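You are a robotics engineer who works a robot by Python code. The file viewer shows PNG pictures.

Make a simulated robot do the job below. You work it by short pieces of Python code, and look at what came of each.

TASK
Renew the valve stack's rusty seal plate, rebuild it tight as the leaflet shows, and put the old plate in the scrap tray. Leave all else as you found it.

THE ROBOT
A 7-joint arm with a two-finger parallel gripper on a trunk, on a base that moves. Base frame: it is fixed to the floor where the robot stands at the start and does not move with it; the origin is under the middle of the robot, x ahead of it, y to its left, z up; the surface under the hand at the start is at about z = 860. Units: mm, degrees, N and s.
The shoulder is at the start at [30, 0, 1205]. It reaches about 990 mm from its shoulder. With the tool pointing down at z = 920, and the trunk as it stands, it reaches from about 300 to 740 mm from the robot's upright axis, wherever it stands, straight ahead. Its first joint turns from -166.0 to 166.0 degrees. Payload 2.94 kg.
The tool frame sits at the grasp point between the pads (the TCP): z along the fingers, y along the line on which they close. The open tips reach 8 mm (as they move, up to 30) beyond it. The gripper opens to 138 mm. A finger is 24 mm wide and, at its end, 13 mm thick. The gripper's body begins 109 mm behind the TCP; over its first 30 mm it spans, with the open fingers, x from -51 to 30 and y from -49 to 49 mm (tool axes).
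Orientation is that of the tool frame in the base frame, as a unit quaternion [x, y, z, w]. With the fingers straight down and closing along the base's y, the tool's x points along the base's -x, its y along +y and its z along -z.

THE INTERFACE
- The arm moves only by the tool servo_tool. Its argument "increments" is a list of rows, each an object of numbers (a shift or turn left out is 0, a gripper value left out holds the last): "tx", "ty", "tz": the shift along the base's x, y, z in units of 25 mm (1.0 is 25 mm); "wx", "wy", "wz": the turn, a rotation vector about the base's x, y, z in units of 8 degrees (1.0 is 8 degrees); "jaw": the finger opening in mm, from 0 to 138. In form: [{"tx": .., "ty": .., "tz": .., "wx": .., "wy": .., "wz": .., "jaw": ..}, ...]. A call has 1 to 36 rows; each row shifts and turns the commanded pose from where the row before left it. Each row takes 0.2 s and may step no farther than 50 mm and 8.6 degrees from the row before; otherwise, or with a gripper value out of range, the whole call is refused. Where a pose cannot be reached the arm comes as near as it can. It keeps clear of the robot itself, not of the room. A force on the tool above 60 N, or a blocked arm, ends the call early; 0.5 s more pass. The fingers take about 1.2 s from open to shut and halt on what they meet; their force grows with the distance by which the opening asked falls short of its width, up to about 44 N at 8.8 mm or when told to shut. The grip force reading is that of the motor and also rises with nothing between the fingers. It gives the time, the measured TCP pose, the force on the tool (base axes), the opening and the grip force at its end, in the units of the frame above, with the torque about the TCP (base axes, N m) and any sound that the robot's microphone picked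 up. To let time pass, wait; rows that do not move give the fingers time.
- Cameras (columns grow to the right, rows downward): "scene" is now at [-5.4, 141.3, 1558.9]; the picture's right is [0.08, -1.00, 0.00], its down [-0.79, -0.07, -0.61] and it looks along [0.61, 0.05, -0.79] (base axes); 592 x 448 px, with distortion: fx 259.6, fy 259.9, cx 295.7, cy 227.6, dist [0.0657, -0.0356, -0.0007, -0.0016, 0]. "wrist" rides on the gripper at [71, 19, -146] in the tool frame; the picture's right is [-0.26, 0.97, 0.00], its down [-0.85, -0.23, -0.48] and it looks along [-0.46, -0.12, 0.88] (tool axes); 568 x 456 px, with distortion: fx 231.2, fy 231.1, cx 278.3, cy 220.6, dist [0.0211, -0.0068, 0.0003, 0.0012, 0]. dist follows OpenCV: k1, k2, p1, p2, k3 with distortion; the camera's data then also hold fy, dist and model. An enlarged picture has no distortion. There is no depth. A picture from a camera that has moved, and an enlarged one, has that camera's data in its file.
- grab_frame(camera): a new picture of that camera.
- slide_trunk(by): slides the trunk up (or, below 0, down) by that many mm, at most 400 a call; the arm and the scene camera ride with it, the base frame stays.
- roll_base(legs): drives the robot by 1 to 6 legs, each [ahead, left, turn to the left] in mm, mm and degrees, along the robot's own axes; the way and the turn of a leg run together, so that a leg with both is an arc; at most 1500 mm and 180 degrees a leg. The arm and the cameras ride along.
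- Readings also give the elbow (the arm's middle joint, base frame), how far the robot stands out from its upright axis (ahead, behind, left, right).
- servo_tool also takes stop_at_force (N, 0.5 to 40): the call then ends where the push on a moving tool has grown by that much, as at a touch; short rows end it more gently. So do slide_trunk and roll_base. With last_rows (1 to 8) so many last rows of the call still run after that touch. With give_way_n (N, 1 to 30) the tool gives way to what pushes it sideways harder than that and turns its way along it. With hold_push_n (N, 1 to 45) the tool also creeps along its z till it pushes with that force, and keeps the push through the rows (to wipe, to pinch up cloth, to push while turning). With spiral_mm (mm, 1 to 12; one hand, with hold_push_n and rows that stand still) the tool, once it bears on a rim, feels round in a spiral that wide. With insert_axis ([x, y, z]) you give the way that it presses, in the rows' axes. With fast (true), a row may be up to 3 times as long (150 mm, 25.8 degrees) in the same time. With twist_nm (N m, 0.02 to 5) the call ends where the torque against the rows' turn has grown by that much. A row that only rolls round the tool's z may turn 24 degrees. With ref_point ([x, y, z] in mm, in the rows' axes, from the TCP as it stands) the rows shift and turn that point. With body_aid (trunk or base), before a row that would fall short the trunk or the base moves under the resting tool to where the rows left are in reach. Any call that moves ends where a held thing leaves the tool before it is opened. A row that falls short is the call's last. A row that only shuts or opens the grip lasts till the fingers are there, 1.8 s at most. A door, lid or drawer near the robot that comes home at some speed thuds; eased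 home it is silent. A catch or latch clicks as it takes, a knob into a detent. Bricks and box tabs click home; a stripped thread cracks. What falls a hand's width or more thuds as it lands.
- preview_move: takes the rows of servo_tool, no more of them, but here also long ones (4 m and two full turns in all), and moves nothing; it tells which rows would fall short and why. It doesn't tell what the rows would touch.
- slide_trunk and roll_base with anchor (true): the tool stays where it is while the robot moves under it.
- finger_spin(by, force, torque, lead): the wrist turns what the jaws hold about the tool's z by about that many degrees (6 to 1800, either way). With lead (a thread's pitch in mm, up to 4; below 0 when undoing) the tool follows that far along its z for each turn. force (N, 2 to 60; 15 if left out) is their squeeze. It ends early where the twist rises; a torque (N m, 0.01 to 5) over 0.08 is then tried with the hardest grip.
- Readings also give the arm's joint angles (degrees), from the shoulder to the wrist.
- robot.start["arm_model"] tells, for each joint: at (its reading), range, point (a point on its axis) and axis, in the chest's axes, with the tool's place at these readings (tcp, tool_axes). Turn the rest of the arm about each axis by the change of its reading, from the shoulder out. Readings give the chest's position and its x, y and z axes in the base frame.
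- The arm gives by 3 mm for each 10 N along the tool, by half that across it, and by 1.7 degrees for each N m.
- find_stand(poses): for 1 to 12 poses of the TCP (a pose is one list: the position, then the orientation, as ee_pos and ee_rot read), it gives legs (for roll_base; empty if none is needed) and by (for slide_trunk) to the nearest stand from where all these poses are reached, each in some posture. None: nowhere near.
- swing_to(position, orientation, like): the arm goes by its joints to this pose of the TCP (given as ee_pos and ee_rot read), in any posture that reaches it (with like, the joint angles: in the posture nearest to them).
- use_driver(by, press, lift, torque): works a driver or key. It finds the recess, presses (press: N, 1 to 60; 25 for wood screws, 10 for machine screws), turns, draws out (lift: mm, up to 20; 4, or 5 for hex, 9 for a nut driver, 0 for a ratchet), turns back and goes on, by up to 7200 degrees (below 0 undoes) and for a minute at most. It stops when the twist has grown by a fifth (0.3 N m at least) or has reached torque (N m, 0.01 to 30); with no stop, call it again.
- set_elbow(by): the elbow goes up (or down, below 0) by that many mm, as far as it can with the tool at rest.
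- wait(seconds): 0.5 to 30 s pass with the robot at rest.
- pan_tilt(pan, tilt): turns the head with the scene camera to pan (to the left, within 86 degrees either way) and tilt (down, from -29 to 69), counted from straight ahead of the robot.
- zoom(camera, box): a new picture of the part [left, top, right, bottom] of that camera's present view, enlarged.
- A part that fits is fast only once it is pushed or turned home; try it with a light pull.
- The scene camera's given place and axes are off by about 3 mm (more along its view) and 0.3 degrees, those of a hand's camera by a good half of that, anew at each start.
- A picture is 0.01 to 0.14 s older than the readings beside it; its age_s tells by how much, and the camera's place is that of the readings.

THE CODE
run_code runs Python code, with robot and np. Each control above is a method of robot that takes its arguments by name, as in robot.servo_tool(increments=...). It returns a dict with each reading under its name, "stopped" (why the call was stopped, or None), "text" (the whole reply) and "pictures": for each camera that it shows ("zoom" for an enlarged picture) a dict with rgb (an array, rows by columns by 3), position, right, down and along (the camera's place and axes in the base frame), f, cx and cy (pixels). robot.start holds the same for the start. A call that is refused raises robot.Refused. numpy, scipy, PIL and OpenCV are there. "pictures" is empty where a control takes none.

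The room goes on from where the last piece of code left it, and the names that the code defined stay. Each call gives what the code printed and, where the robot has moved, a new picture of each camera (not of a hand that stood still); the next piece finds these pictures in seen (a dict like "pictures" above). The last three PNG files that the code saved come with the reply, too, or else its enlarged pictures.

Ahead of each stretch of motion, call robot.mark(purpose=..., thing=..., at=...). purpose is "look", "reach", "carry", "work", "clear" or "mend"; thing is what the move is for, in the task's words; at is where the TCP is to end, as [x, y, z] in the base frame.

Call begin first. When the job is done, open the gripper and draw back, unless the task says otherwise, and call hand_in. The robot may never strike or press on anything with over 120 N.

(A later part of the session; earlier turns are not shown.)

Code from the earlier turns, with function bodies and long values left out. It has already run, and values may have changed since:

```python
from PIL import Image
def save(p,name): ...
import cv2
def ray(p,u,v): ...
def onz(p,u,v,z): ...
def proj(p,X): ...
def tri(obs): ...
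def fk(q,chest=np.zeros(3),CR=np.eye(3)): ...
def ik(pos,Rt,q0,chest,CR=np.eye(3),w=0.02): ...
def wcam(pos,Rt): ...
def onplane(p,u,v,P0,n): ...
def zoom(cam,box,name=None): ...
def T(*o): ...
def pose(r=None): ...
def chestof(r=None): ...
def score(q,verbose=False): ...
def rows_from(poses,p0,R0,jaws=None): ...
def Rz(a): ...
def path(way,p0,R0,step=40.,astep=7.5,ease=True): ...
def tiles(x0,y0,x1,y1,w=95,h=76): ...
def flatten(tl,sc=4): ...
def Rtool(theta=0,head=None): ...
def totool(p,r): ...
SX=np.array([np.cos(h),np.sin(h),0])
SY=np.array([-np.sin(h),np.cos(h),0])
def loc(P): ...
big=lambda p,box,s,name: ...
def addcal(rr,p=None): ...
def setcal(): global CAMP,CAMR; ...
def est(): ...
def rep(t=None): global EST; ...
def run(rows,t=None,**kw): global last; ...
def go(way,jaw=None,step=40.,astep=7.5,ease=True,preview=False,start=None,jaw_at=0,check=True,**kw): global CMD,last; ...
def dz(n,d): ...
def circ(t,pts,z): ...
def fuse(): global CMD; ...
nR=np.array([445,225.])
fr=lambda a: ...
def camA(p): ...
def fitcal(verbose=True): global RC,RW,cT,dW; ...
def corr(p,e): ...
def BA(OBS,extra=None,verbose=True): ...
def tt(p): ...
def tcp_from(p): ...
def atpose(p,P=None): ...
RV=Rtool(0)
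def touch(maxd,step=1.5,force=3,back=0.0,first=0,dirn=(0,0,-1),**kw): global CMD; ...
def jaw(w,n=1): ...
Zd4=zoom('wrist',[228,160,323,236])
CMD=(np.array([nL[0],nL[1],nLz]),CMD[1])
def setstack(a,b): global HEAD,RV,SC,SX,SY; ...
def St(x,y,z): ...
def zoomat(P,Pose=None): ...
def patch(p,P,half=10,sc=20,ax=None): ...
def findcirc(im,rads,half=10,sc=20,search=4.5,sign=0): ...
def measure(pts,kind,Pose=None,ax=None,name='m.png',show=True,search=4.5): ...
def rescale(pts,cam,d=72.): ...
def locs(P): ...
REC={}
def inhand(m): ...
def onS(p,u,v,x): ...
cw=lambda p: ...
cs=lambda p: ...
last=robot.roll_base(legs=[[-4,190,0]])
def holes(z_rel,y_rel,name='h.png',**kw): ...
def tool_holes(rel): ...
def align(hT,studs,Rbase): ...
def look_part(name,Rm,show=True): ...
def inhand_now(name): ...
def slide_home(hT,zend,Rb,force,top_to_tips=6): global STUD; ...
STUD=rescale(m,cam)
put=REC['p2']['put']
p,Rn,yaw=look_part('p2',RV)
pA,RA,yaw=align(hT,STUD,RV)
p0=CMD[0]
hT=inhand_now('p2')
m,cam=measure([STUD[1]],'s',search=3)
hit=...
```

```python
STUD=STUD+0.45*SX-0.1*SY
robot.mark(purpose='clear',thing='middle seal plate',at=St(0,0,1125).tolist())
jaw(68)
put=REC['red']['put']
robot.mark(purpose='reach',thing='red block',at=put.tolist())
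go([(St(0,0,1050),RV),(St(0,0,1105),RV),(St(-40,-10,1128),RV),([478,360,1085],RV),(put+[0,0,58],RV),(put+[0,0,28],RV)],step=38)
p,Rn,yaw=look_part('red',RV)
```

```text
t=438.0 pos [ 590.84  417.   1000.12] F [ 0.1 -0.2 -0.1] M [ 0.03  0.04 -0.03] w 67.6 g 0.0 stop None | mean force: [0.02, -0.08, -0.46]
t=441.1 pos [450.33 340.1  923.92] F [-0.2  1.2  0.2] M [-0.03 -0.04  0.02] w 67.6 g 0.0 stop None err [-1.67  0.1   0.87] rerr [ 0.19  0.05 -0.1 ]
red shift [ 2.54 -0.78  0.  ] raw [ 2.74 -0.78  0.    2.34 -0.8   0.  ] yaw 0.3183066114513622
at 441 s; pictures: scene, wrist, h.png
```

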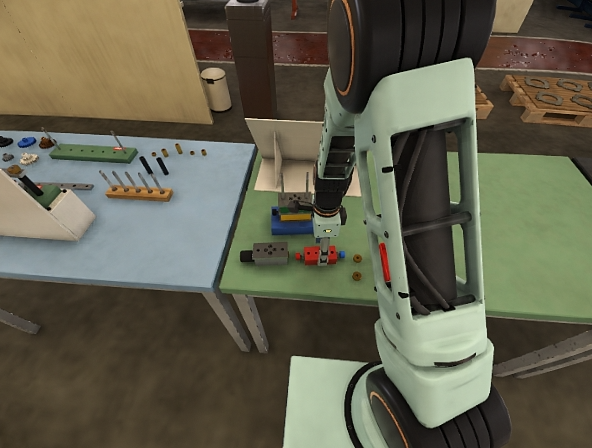

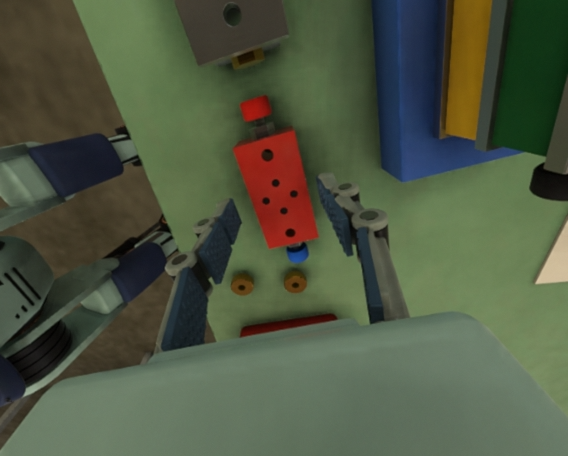

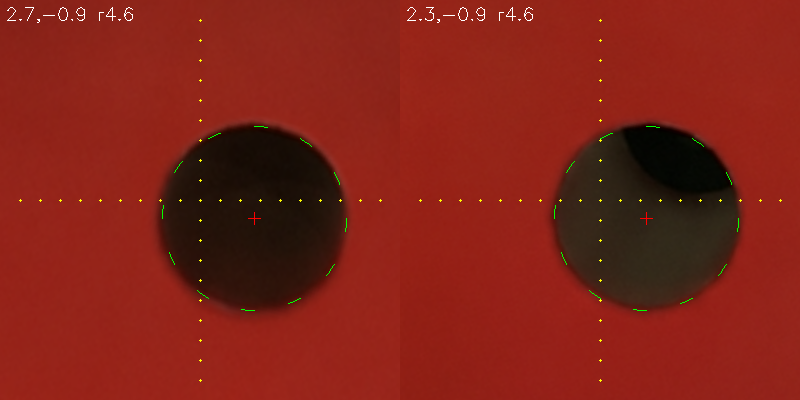

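```python
go([(put+[1.9,-0.6,0.7],RV)],step=12)
jaw(30);assert 46<last['width']<50
robot.mark(purpose='carry',thing='red block',at=St(0,0,1018).tolist())
p0=CMD[0]
go([(p0+[0,0,40],RV),([468,355,1085],RV),(St(-88,-35,1124),RV),(St(-80,-30,1124),RV)],step=35)
hT=inhand_now('red')
m,cam=measure([STUD[0],STUD[1]],'ss');print('studs',locs(m).ravel(),locs(rescale(m,cam)).ravel(),locs(STUD).ravel())
```

```text
t=442.3 pos [453.54 340.21 895.77] F [-0.3 -0.7  0.1] M [0.02 0.01 0.  ] w 67.6 g 0.1 stop None err [-0.36  0.81  0.02] rerr [ 0.2  -0.1  -0.09]
t=443.3 pos [453.69 340.36 895.89] F [-0.6 -0.8  1.9] M [ 0.38 -0.03  0.03] w 48.0 g 43.7 stop None | mean force: [0.26, 0.06, 0.23]
t=445.9 pos [ 511.25  382.85 1123.43] F [ 0.3  0.1 -8.4] M [ 0.    0.   -0.01] w 48.0 g 43.4 stop None err [-0.58  0.14 -0.57] rerr [ 0.12  0.13 -0.17]
in hand [ 0.3  -0.54 -0.21 -0.   -0.55 -0.21] raw [ 0.32 -0.39  0.    0.02 -0.5   0.  ]
studs [   0.55  -37.75 1082.6     0.15   34.85 1082.6 ] [   0.05  -37.09 1084.15   -0.35   34.91 1084.15] [  -0.15  -37.55 1082.6    -0.45   34.45 1082.6 ]
at 446 s; pictures: scene, wrist, h.png, m.png
```

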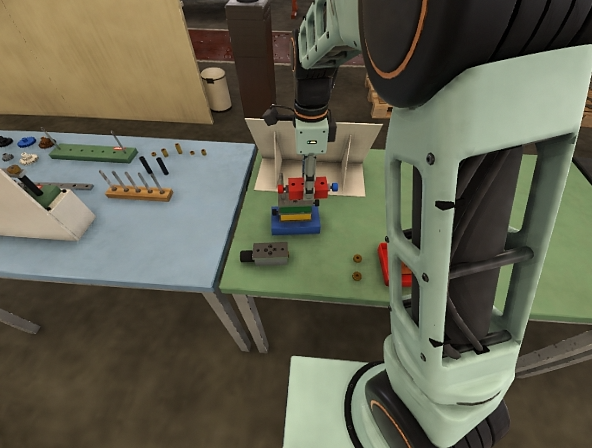

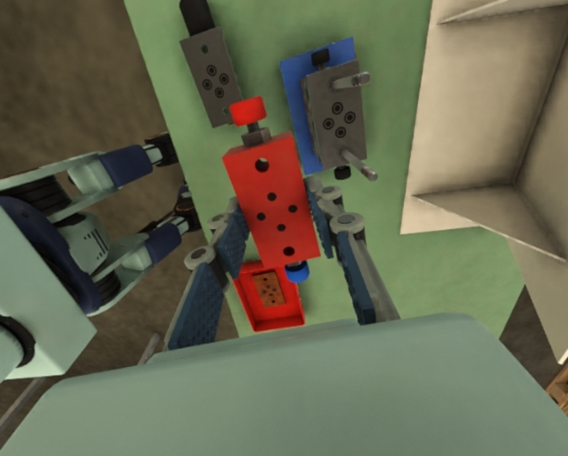

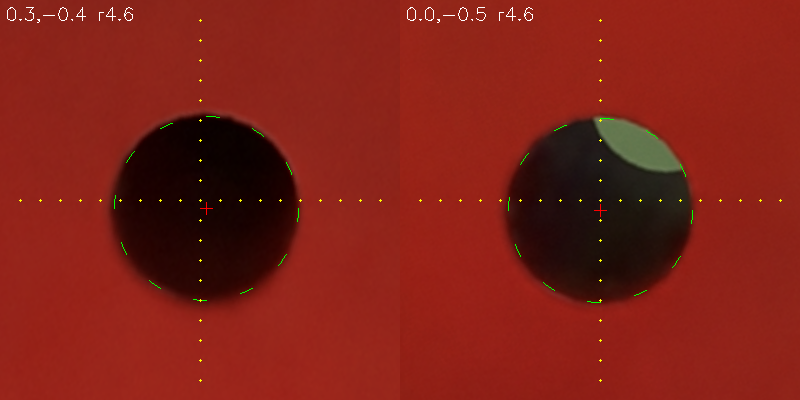

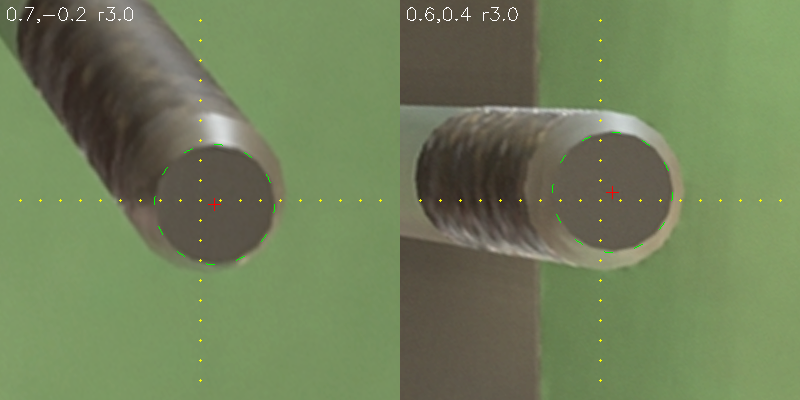

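```python
S2=rescale(m,cam);STUD=(STUD+S2)/2;STUD[:,2]=1083
pA,RA,yaw=align(hT,STUD,RV);print(locs(pA),yaw)
go([(np.r_[pA[:2],1127]-35*SX-12*SY,RA),(np.r_[pA[:2],1126],RA),(pA+[0,0,33.5],RA)],step=25)
hit=touch(16,step=1.6,force=5);print(hit,locs(CMD[0]))
Zq=zoom('scene',[252,130,352,205],'q.png')
```

```text
[[   0.7    -0.52 1088.26]] 0.03675514632488137
t=447.8 pos [ 592.39  415.64 1121.54] F [-0.5  0.4 -8.4] M [-0.01 -0.01  0.  ] w 48.0 g 44.5 stop None err [ 1.25 -0.1  -0.21] rerr [ 0.08  0.02 -0.15]
t=450.1 pos [ 591.14  415.82 1105.23] F [-0.3  1.1 -8.1] M [-0.01  0.   -0.01] w 48.0 g 43.9 stop None
False [[   0.7    -0.52 1105.76]]
at 450 s; pictures: scene, wrist, q.png
```

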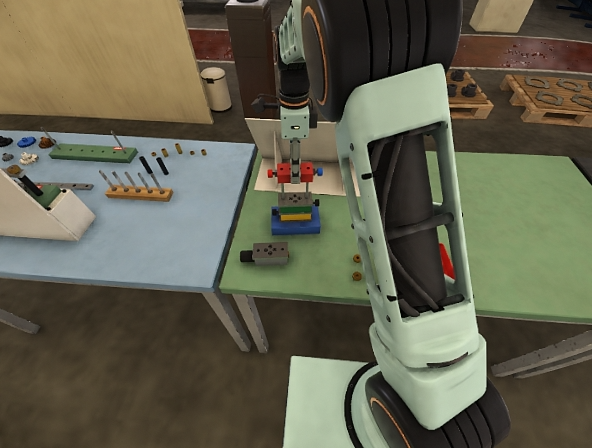

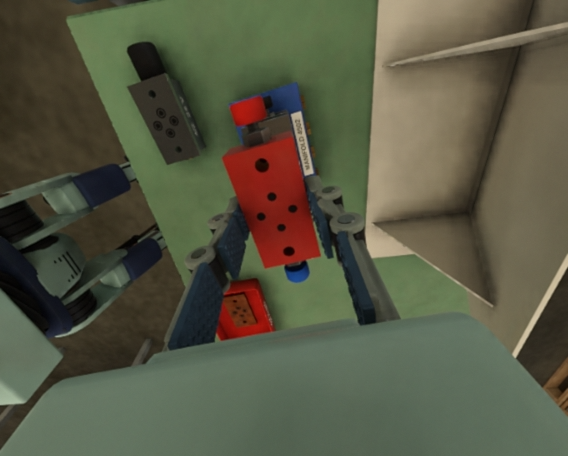

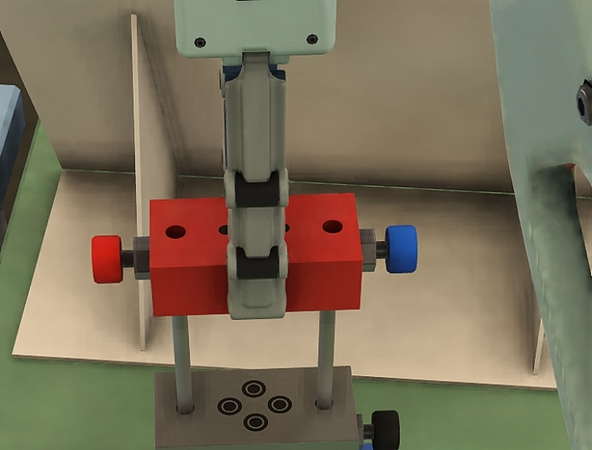

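```python
go([(np.r_[CMD[0][:2],1026.5],CMD[1])],step=13)
hit=touch(14,step=1.2,force=5,first=4);print(hit,locs(CMD[0]),'expected',1018.7);assert hit and abs(CMD[0][2]-1018.7)<2
robot.mark(purpose='clear',thing='red block',at=St(0,0,1125).tolist())
jaw(68)
put=REC['p3']['put']
robot.mark(purpose='reach',thing='top seal plate',at=put.tolist())
go([(St(0.5,-0.5,1060),RV),(St(0,0,1105),RV),(St(-40,10,1128),RV),([478,465,1090],RV),(put+[0,0,55],RV),(put+[0,0,24],RV)],step=38)
p,Rn,yaw=look_part('p3',RV)
```

```text
t=452.3 pos [ 590.33  415.45 1025.82] F [ 0.  -0.3 -8.1] M [-0.01  0.02 -0.03] w 48.0 g 44.3 stop None err [-0.81 -0.29 -0.68] rerr [ 0.1   0.01 -0.06]
t=454.1 pos [ 590.4   415.15 1018.93] F [-0.2 -0.3 -6.8] M [ 0.02 -0.04  0.01] w 48.0 g 44.4 stop stopped in row 7: the force on the tool changed by as much as was asked; the commanded pose now lies on the row's line, as far along as the tool got | stopped in row 7: the force on the tool changed by as much as was asked; the commanded pose now lies on the row's line, as far along as the tool got
True [[   0.7    -0.52 1018.71]] expected 1018.7
t=455.1 pos [ 590.95  414.39 1019.69] F [-0.3 -0.3 -0.5] M [-0.01  0.02  0.02] w 68.7 g 0.1 stop None | mean force: [-0.05, 0.14, -2.04]
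t=458.6 pos [451.28 491.26 949.62] F [ 0.  -0.2  0.9] M [-0.03 -0.03 -0.04] w 68.7 g 0.1 stop None err [0.83 1.25 0.34] rerr [0.11 0.05 0.01]
p3 shift [ 1.42 -1.19 -1.29] raw [ 1.62 -0.43  0.    1.44 -0.94  0.  ] yaw 0.16082165828087905
at 459 s; pictures: scene, wrist, h.png
```

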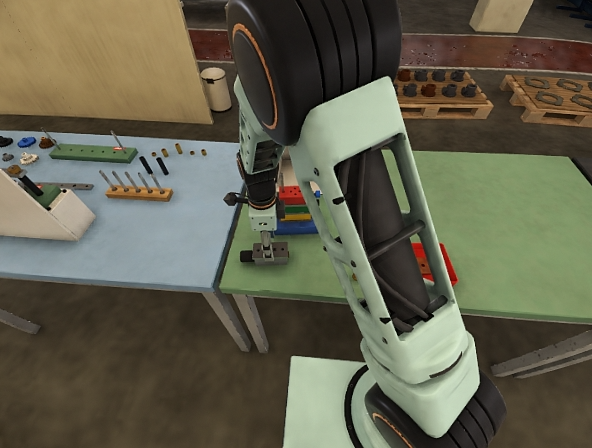

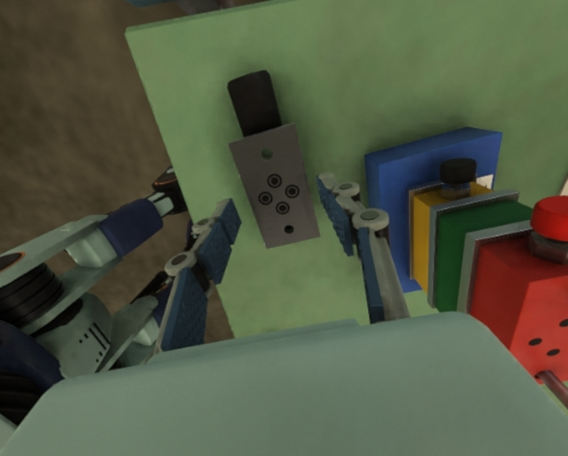

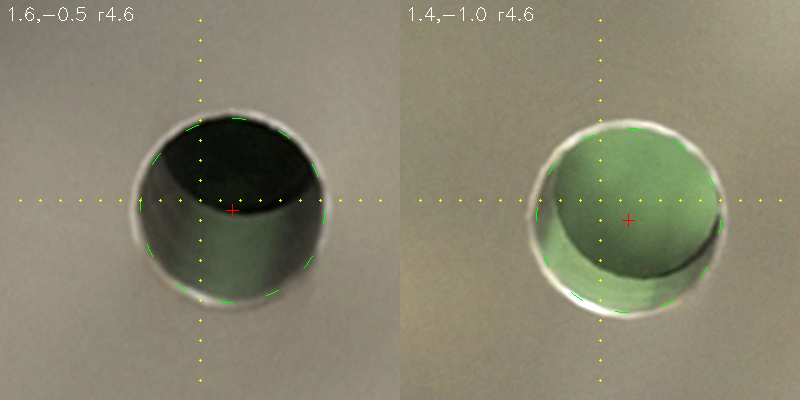

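```python
go([(put+[1.4,-0.9,0],RV)],step=12)
jaw(36);assert 52<last['width']<55.5
robot.mark(purpose='carry',thing='top seal plate',at=St(0,0,1037).tolist())
hT=inhand_now('p3')
pA,RA,yaw=align(hT,STUD,RV);print(locs(pA),yaw)
p0=CMD[0]
go([(p0+[0,0,35],RV),([468,478,1085],RV),(pA+[0,0,28]-70*SX+25*SY,RA),(pA+[0,0,23]-4*SX,RA),(pA+[0,0,12],RA)],step=35)
hT=inhand_now('p3')
m,cam=measure([STUD[1]],'s',search=3);print('stud',locs(m),'hole',locs(CMD[0]+hT@CMD[1].T).ravel(),locs(STUD[1]))
```

```text
t=459.9 pos [451.99 489.62 927.4 ] F [-0.3  0.3 -0.2] M [ 0.   -0.01  0.02] w 68.7 g 0.0 stop None err [0.14 0.51 2.12] rerr [ 0.13  0.06 -0.04]
t=460.9 pos [451.79 489.45 927.48] F [ 0.2 -0.6  2.7] M [-0.31  0.06 -0.02] w 53.5 g 43.8 stop None | mean force: [0.0, -0.14, 0.18]
in hand [-0.03  0.56 -1.58  0.07  0.56 -1.58] raw [0.13 1.61 0.   0.26 0.91 0.  ]
[[   0.72   -1.57 1099.63]] 0.2760408850671433
t=463.8 pos [ 590.07  415.23 1112.93] F [ 0.2  0.4 -3. ] M [ 0.02 -0.03 -0.01] w 53.5 g 43.9 stop None err [-1.13  0.54  1.3 ] rerr [ 0.14 -0.11  0.2 ]
in hand [-0.28  0.44 -2.04 -0.08  0.45 -2.04] raw [-0.08  1.8   0.    0.16  0.91  0.  ]
stud [[   0.6    35.18 1083.  ]] hole [  -0.3   -37.42 1094.54   -0.55   34.58 1094.54] [[  -0.4    34.68 1083.  ]]
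at 464 s; pictures: scene, wrist, h.png, m.png
```

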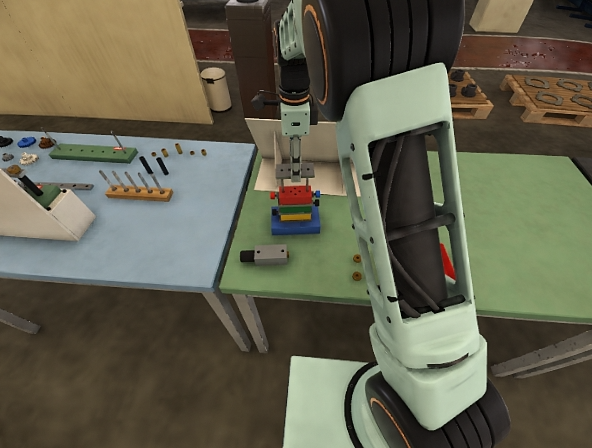

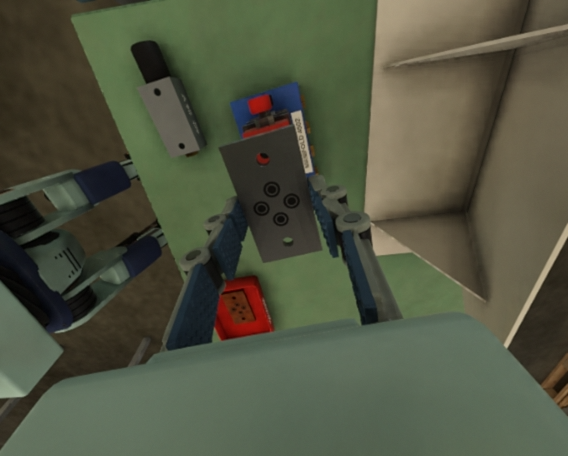

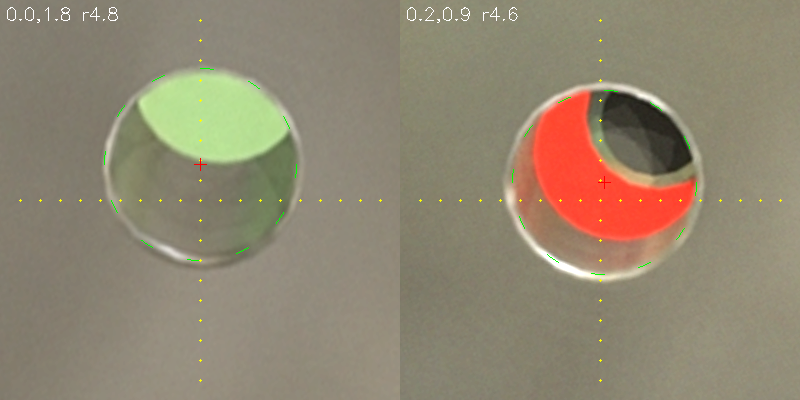

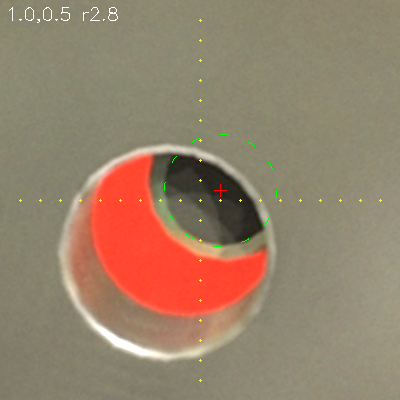

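```python
go([(CMD[0]+0.8*SX+0.4*SY-[0,0,1],CMD[1])])
hit=touch(16,step=1.6,force=4);print(hit,locs(CMD[0]));assert not hit
m,cam=measure([STUD[0],STUD[1]],'ss',search=2);print('studs',locs(m).ravel(),locs(rescale(m,cam)).ravel(),'hole',locs(CMD[0]+hT@CMD[1].T).ravel())
go([(np.r_[CMD[0][:2],1046.5],CMD[1])],step=13)
hit=touch(14,step=1.2,force=3,first=4);print(hit,locs(CMD[0]),'expected',1038.7);assert hit and abs(CMD[0][2]-1038.7)<2
robot.mark(purpose='clear',thing='top seal plate',at=St(0,0,1125).tolist())
jaw(68)
put=REC['grey']['put']
robot.mark(purpose='reach',thing='grey valve',at=put.tolist())
go([(St(1,-1,1070),RV),(St(0,0,1108),RV),(St(-40,10,1128),RV),([478,470,1090],RV),(put+[0,0,68],RV),(put+[0,0,36],RV)],step=38)
p,Rn,yaw=look_part('grey',RV)
```

```text
t=464.6 pos [ 590.91  415.57 1111.83] F [-0.3  0.6 -3. ] M [ 0.   -0.02  0.  ] w 53.5 g 43.0 stop None err [-1.08  0.44  1.19] rerr [ 0.09 -0.03  0.24]
t=466.9 pos [ 591.11  415.48 1096.14] F [-0.8  0.2 -2.8] M [-0.05  0.05 -0.04] w 53.5 g 43.1 stop None
False [[   1.52   -1.17 1094.63]]
studs [   0.05  -36.72 1083.      0.1    34.98 1083.  ] [  -0.04  -37.17 1082.34    0.01   34.83 1082.34] hole [   0.5   -37.02 1077.54    0.25   34.98 1077.54]
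t=468.4 pos [ 591.    415.66 1046.13] F [-0.6  0.9 -2.5] M [-0.01  0.   -0.02] w 53.5 g 44.4 stop None err [-0.99  0.53 -0.37] rerr [0.12 0.11 0.19]
t=470.4 pos [ 592.17  415.63 1039.19] F [ 0.3  0.3 -2.5] M [ 0.03  0.03 -0.05] w 53.5 g 43.8 stop stopped in row 8: the force on the tool changed by as much as was asked; the commanded pose now lies on the row's line, as far along as the tool got | stopped in row 8: the force on the tool changed by as much as was asked; the commanded pose now lies on the row's line, as far along as the tool got
True [[   1.52   -1.17 1038.41]] expected 1038.7
t=471.0 pos [ 592.44  415.65 1039.37] F [-0.5  0.4  0. ] M [ 0.01 -0.04 -0.03] w 68.1 g 0.0 stop None | mean force: [-0.27, -0.27, -1.04]
t=473.8 pos [449.2  501.51 934.05] F [-0.1 -0.1 -0.2] M [-0.01  0.   -0.03] w 68.1 g 0.1 stop None err [-0.8   1.51 -0.21] rerr [ 0.01  0.07 -0.02]
grey shift [ 1.42 -1.33 -0.74] raw [ 1.54 -0.83  0.    1.45 -1.14  0.  ] yaw 0.08058126251838887
at 474 s; pictures: scene, wrist, m.png, h.png
```

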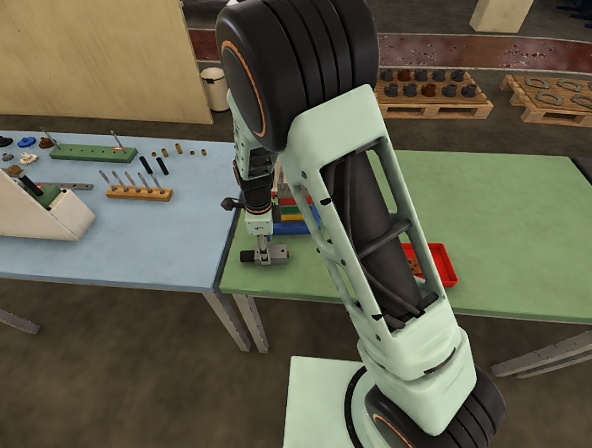

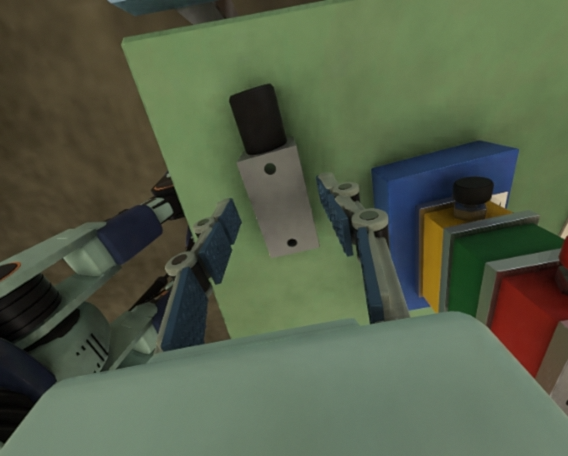

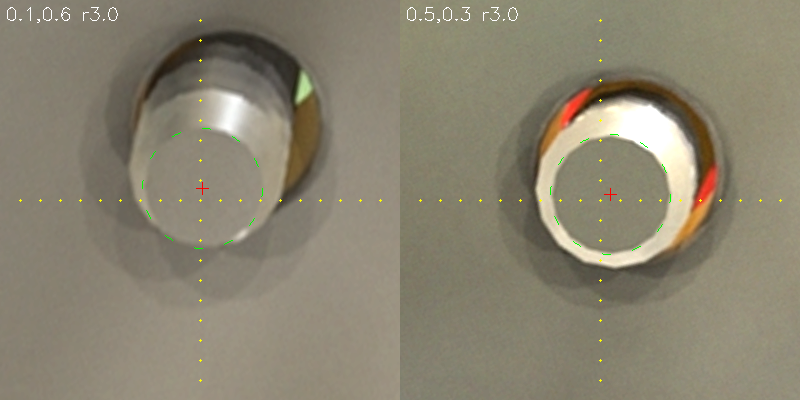

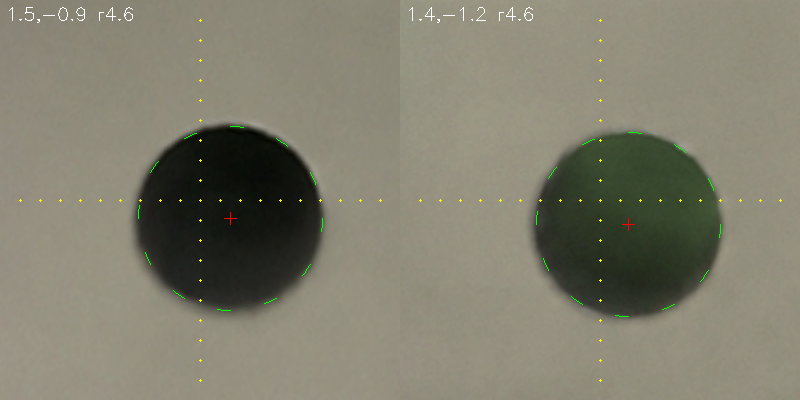

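```python
STUD=np.array([St(-0.05,-37.2,1082.8),St(-0.15,34.8,1082.8)])
go([(put+[1.2,-1.0,0],RV)],step=14)
jaw(30);assert 46<last['width']<50
robot.mark(purpose='carry',thing='grey valve',at=St(0,10,1059).tolist())
p0=CMD[0]
go([(p0+[0,0,40],RV),([465,482,1088],RV),(St(-92,22,1130),RV),(St(-84,16,1130),RV)],step=35)
hT=inhand_now('grey')
m,cam=measure([STUD[0],STUD[1]],'ss',search=3);print('studs',locs(m).ravel(),locs(rescale(m,cam)).ravel(),locs(STUD).ravel())
```

```text
t=475.1 pos [450.82 499.23 899.05] F [ 0.3  0.  -0.1] M [ 0.03 -0.04  0.  ] w 68.1 g 0.1 stop None err [-0.38  0.23  0.79] rerr [ 0.16  0.02 -0.1 ]
t=476.1 pos [450.85 499.32 898.99] F [ 1.2 -1.3  1. ] M [0.22 0.3  0.04] w 48.0 g 44.2 stop None | mean force: [0.31, 0.12, 0.2]
t=478.9 pos [ 505.93  430.51 1130.25] F [ -0.4   0.2 -11.6] M [-0.02  0.03 -0.02] w 48.0 g 44.3 stop None err [0.15 2.03 0.25] rerr [ 0.16  0.04 -0.05]
in hand [ 0.04  0.29 -0.99 -0.06  0.28 -0.99] raw [0.15 1.11 0.   0.07 0.6  0.  ]
studs [   0.15  -37.   1082.8    -0.15   34.8  1082.8 ] [   0.33  -37.35 1082.26    0.03   34.65 1082.26] [  -0.05  -37.2  1082.8    -0.15   34.8  1082.8 ]
at 479 s; pictures: scene, wrist, h.png, m.png
```

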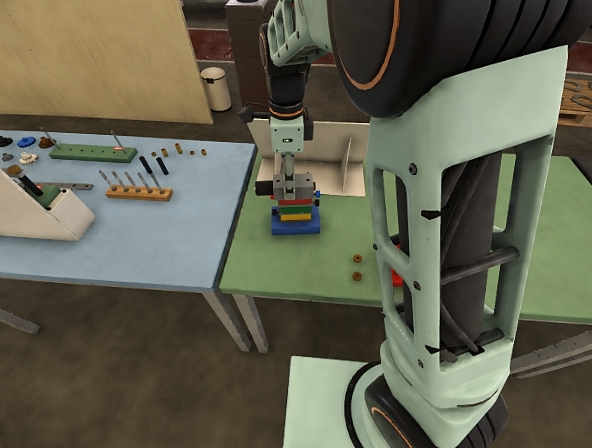

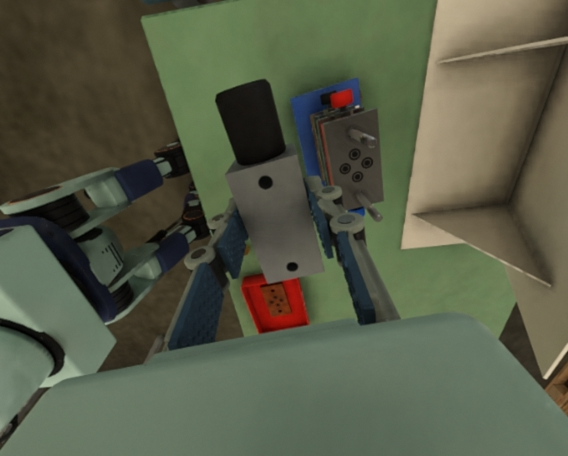

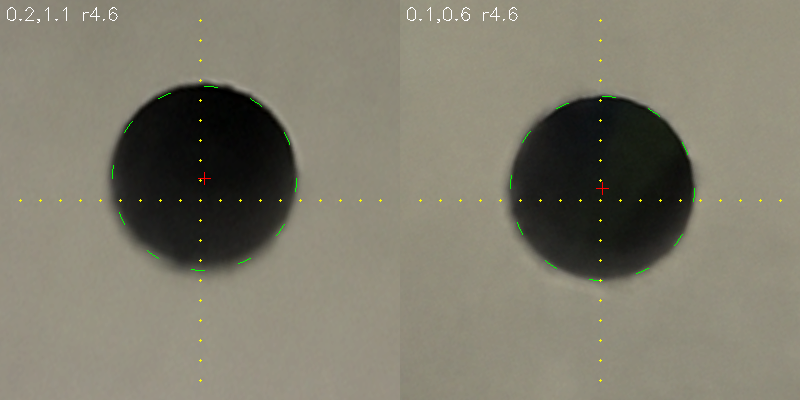

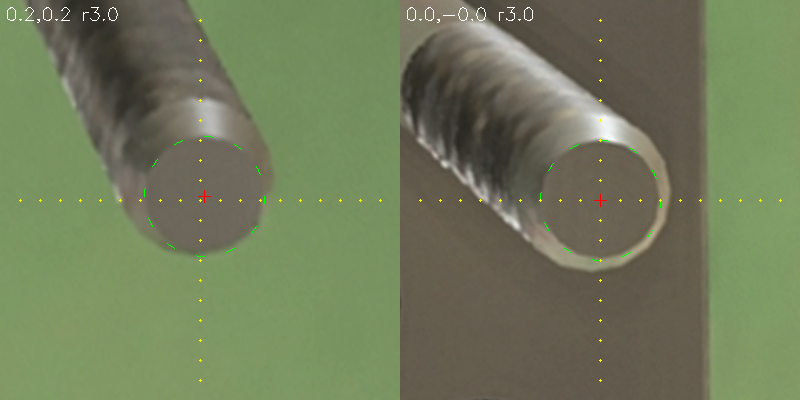

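```python
STUD=(STUD+m)/2
pA,RA,yaw=align(hT,STUD,RV);print(locs(pA),yaw)
go([(np.r_[pA[:2],1129],RA),(pA+[0,0,45.5],RA)],step=25)
hit=touch(16,step=1.6,force=5);print(hit,locs(CMD[0]))
Zq=zoom('scene',[245,130,352,240],'q.png')
```

```text
[[   0.83    8.85 1079.67]] -0.08237165971171213
t=480.6 pos [ 591.91  424.94 1125.09] F [ -0.8  -0.1 -12.7] M [ 0.01 -0.02  0.01] w 48.0 g 43.8 stop None err [ 1.06 -0.17 -0.08] rerr [0.06 0.09 0.13]
t=483.0 pos [ 591.26  426.09 1109.5 ] F [  1.1  -0.4 -12. ] M [-0.02 -0.02  0.06] w 48.0 g 43.2 stop None
False [[   0.83    8.85 1109.17]]
at 483 s; pictures: scene, wrist, q.png
```

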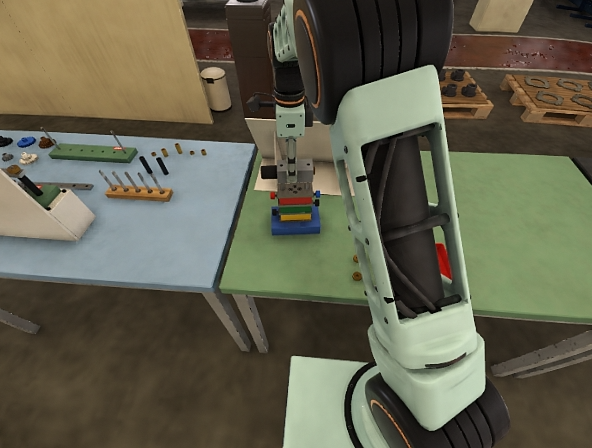

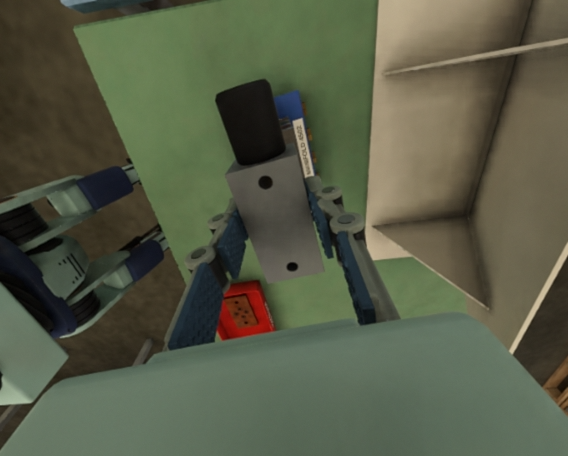

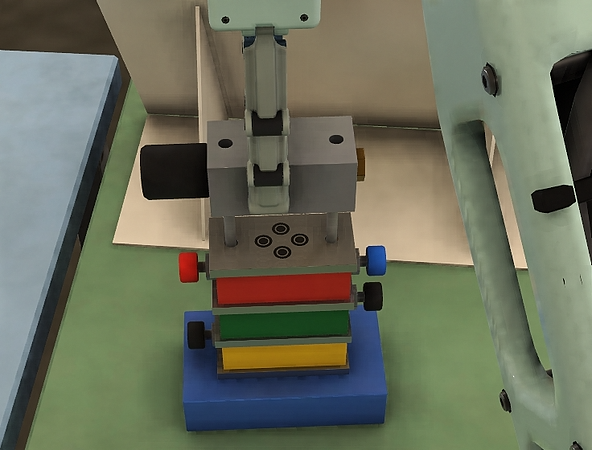

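```python
go([(np.r_[CMD[0][:2],1068],CMD[1])],step=13)
hit=touch(14,step=1.2,force=6,first=4);print(hit,locs(CMD[0]),'expected',1060.3);assert hit and abs(CMD[0][2]-1060.3)<2
m,cam=measure([STUD[0],STUD[1]],'ss',search=3);S2=rescale(m,cam);print('studs',locs(m).ravel(),locs(S2).ravel(),'top',(CMD[0]+hT@CMD[1].T)[:,2])
robot.mark(purpose='clear',thing='grey valve',at=St(0,5,1125).tolist())
jaw(66)
Rn=Rz(90)@RV
robot.mark(purpose='reach',thing='right thumb nut',at=[nR[0],nR[1],892])
go([(St(0.8,8.8,1085),RV),(St(0,5,1122),RV),([500,310,1110],Rz(40)@RV),([nR[0]+3,nR[1]+4,980],Rz(85)@RV),([nR[0],nR[1],912],Rn)],jaw=38,jaw_at=5,step=38)
Zn=zoom('wrist',[228,150,323,226],'n.png')
```

```text
t=485.2 pos [ 590.97  425.02 1069.99] F [  0.9   0.4 -12.3] M [-0.04 -0.03  0.02] w 48.0 g 43.9 stop None err [ 0.12 -0.08  1.99] rerr [0.05 0.02 0.03]
t=487.3 pos [ 590.53  424.84 1061.85] F [ 1.8  0.2 -9.6] M [ 0.01 -0.09  0.02] w 48.0 g 43.9 stop stopped in row 8: the force on the tool changed by as much as was asked; the commanded pose now lies on the row's line, as far along as the tool got | stopped in row 8: the force on the tool changed by as much as was asked; the commanded pose now lies on the row's line, as far along as the tool got
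True [[   0.83    8.85 1061.7 ]] expected 1060.3
studs [   0.65  -37.7  1082.8     0.45   34.7  1082.8 ] [   0.76  -37.05 1083.49    0.56   34.95 1083.49] top [1064.83 1064.83]
t=488.9 pos [ 591.22  425.88 1061.16] F [ 0.8 -0.2  0. ] M [-0.02  0.03 -0.01] w 66.4 g 0.0 stop None | mean force: [0.18, -0.08, -1.27]
t=492.7 pos [443.82 225.77 910.25] F [-0.3 -0.4  0.7] M [ 0.02  0.01 -0.02] w 38.3 g 0.1 stop None err [-1.18  0.77 -1.75] rerr [-0.02  0.08 -0.31]
at 493 s; pictures: scene, wrist, m.png, n.png
```

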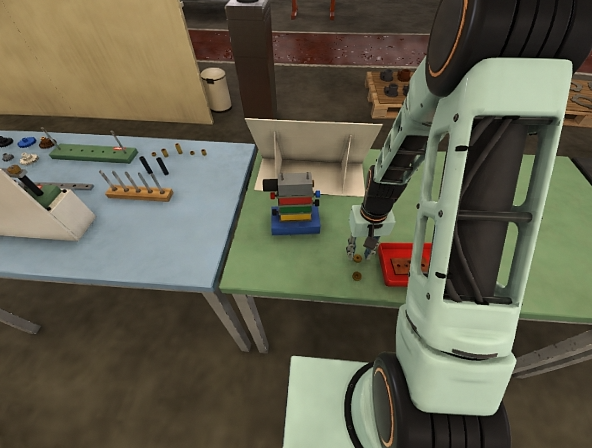

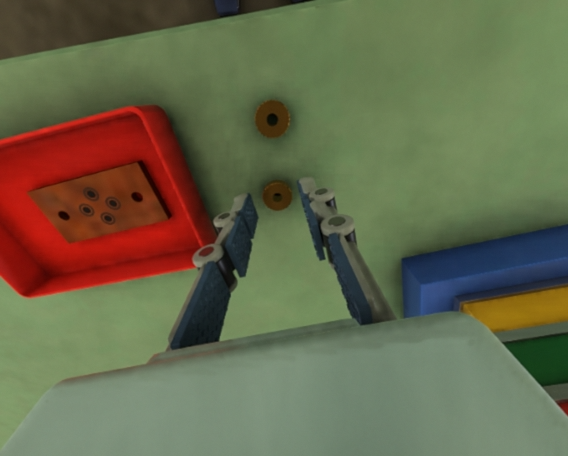

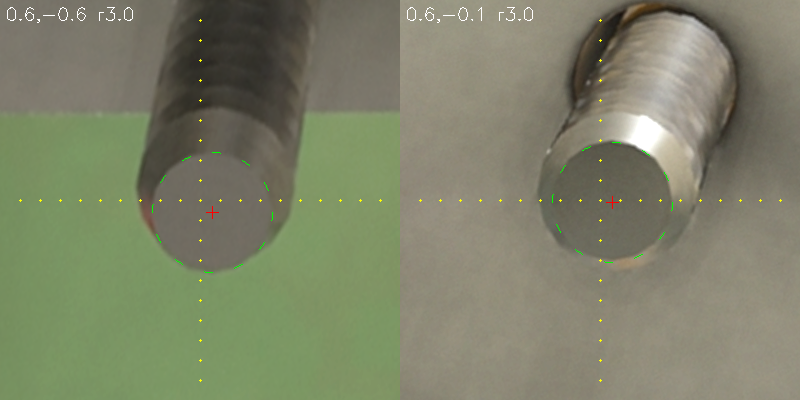

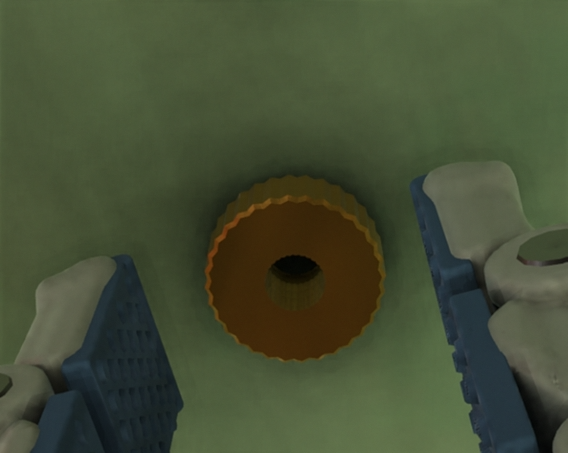

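```python
STUD=S2.copy();STUD[:,2]=1083.2
tn=tt(Zn)
for z in (35,37,39,41):print(z,circ(tn,[(294,197),(296,361),(205,278),(385,277)],z),onz(tn,295,283,z))
print('held earlier',[ (z,circ(tt(Zd4),[(292,177),(296,354),(197,266),(391,262)],z),onz(tt(Zd4),294,264,z)) for z in (19,20)])
print(last['ee_pos'],last['joint angles'])
```

```text
35 (array([-1.34, -0.72]), np.float64(12.61090718968307)) [-1.56 -0.79 35.  ]
37 (array([-2.14, -0.95]), np.float64(12.750254230453052)) [-2.37 -1.02 37.  ]
39 (array([-2.95, -1.18]), np.float64(12.889601271223027)) [-3.18 -1.25 39.  ]
41 (array([-3.75, -1.41]), np.float64(13.028948311993002)) [-3.98 -1.48 41.  ]
held earlier [(19, (array([-1.22, -0.76]), np.float64(12.72846106320677)), array([-0.6, -0.6, 19. ])), (20, (array([-1.66, -0.89]), np.float64(12.805603251468634)), array([-1.04, -0.72, 20.  ]))]
[444.3, 224.3, 910.2] [-1.9, 32.6, -3.0, 124.1, 3.9, 23.4, -11.1]
at 493 s; pictures: none, as the robot has not moved
```

```python
def nut_in_tool(z,name='n.png',show=True):
    P=CMD[0]+CMD[1]@np.array([-0.6,-0.8,z]);p=zoomat(P);ax=(CMD[1][:,1],CMD[1][:,0])
    im=patch(p,P,half=18,sc=12,ax=ax).copy()
    g=im.astype(float);brown=((g[...,0]>1.25*g[...,1])&(g[...,1]>1.3*g[...,2]))
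    im=np.clip(g*(170/np.percentile(g,97)),0,255).astype(np.uint8)
    for rr in (4.0,12.8):
        for t in np.arange(0,360,15):cv2.ellipse(im,(216,216),(int(rr*12),)*2,0,t,t+4,(0,255,0),1)
    for t in range(-16,17):
        cv2.circle(im,(216+12*t,216),1,(255,255,0),-1);cv2.circle(im,(216,216+12*t),1,(255,255,0),-1)
    if show:Image.fromarray(im).resize((864,864),Image.BICUBIC).save(name)
go([(np.array([nR[0]+1.7,nR[1]-0.25,900]),Rn)],step=12)
hit=touch(6.6,step=2.2,force=3);print(hit,CMD[0])
jaw(10);assert 24<last['width']<28
nut_in_tool(19.3)
```

```text
t=493.4 pos [446.07 224.77 898.83] F [-0.2  0.6 -0.1] M [ 0.02  0.   -0.01] w 38.3 g 0.1 stop None err [-0.63  0.02 -1.17] rerr [-0.04  0.1  -0.27]
t=494.4 pos [445.99 225.51 891.33] F [0.1 0.5 0. ] M [ 0.02  0.04 -0.03] w 38.3 g 0.0 stop None
False [446.7  224.75 893.4 ]
t=495.2 pos [446.08 225.77 890.99] F [ 0.1  0.7 -1. ] M [ 0.02  0.   -0.02] w 25.9 g 43.5 stop None | mean force: [-0.2, 0.01, 0.5]
at 495 s; pictures: scene, wrist, n.png
```

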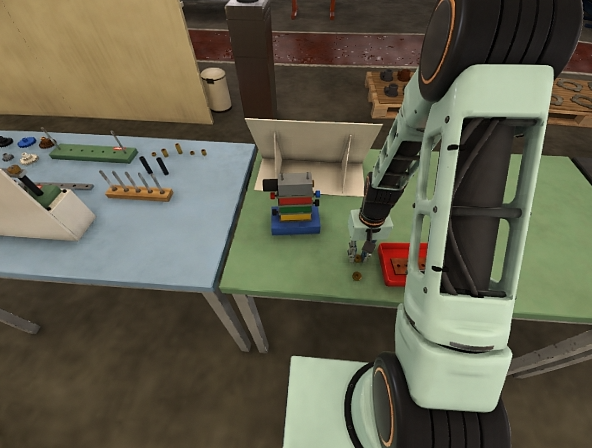

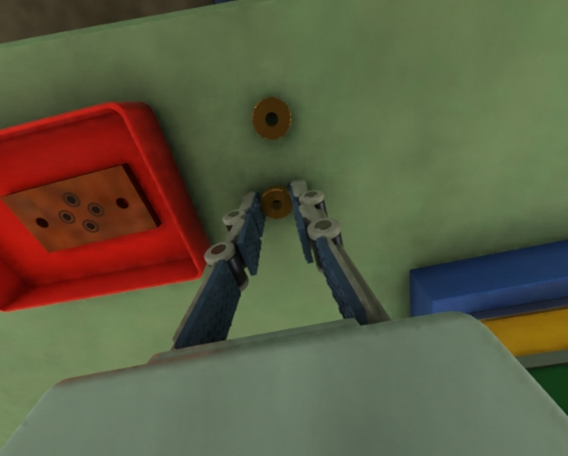

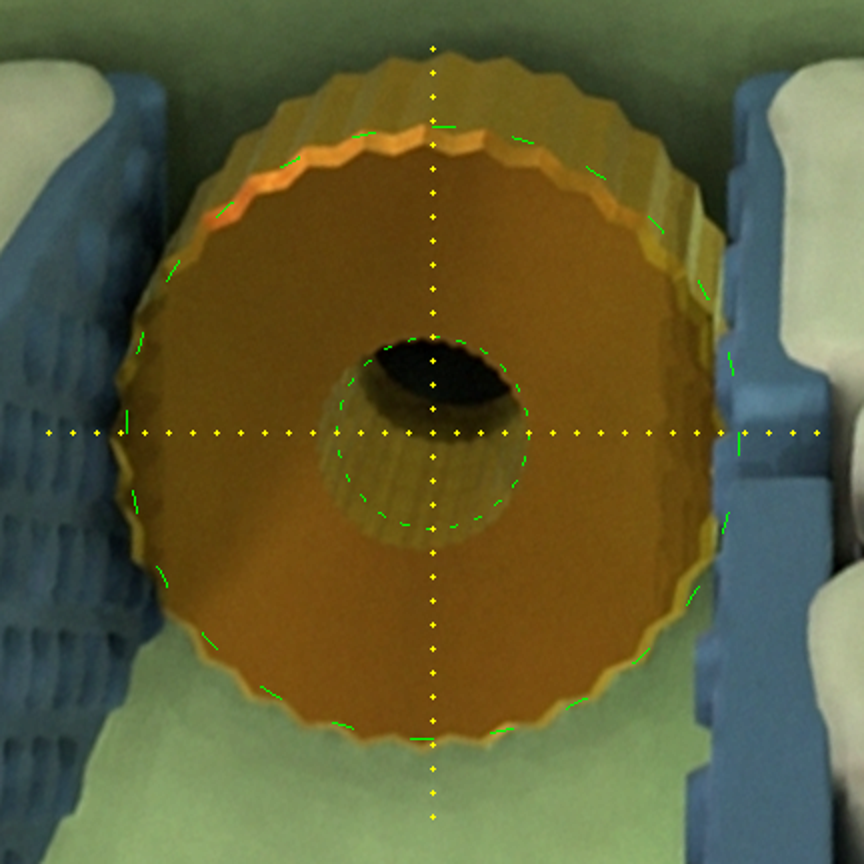

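```python
nutT=np.array([-0.9,-1.25,31.5])
robot.mark(purpose='carry',thing='right thumb nut',at=(STUD[0]+[0,0,19]).tolist())
p0=CMD[0]
go([(p0+[0,0,35],Rn),([485,300,1085],Rn),(St(-50,-45,1123),Rn),(St(-38,-38,1122),Rn)],step=38)
m,cam=measure([STUD[0],STUD[1]],'ss',search=3.5);print('studs',locs(m).ravel(),locs(rescale(m,cam)).ravel(),locs(STUD).ravel())
nut_in_tool(19.3)
```

```text
t=497.9 pos [ 552.4   377.59 1120.22] F [-0.3  0.1 -1.4] M [-0.02 -0.03  0.01] w 25.9 g 44.2 stop None err [-1.74  1.01 -1.78] rerr [-0.01  0.18  0.24]
studs [   3.56  -37.95 1083.2     3.56   34.85 1083.2 ] [   2.32  -37.73 1085.23    2.32   34.27 1085.23] [   0.76  -37.05 1083.2     0.56   34.95 1083.2 ]
at 498 s; pictures: scene, wrist, m.png, n.png
```

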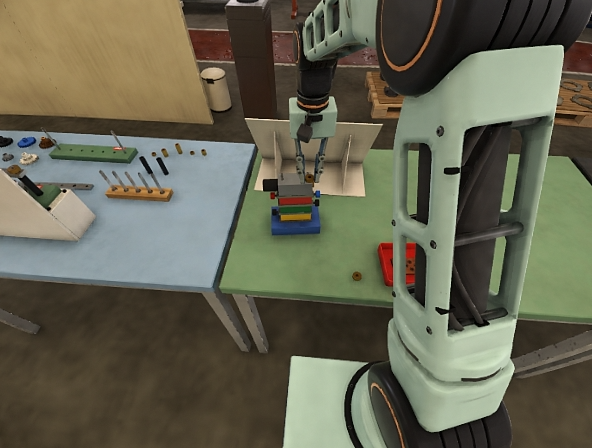

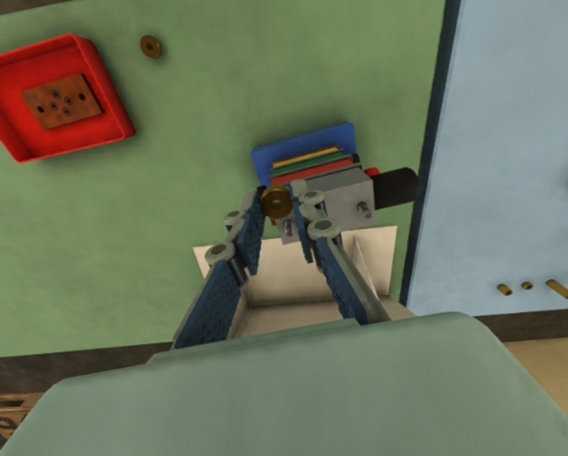

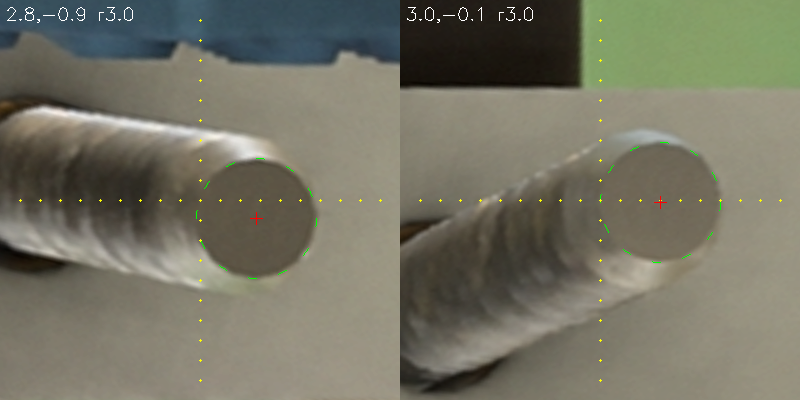

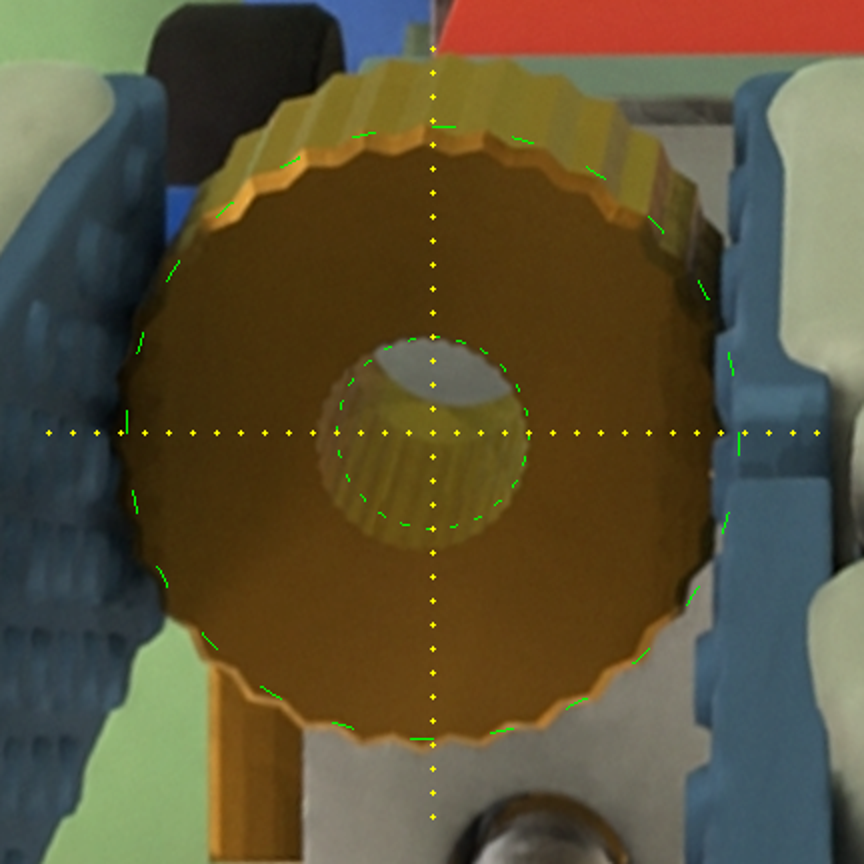

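```python
tgt=St(1.8,-37.5,1084.6+3.5)-Rn@nutT
go([(np.r_[tgt[:2],1122],Rn),(tgt,Rn)],step=15)
m,cam=measure([St(1.8,34.5,1084.6)],'s',search=3.5);print('left stud',locs(m),'nut',locs(CMD[0]+Rn@nutT))
Zn=zoom('wrist',[228,160,323,236],'n.png');Zq=zoom('scene',[262,140,360,215],'q.png')
```

```text
t=499.3 pos [ 592.87  381.85 1118.64] F [-0.2  0.9 -0.3] M [ 0.   -0.01  0.01] w 25.9 g 43.7 stop None err [-0.05  1.8  -0.96] rerr [-0.02  0.01  0.3 ]
left stud [[   1.5   34.4 1084.6]] nut [[   1.8  -37.5 1088.1]]
at 499 s; pictures: scene, wrist, m.png, n.png, q.png
```

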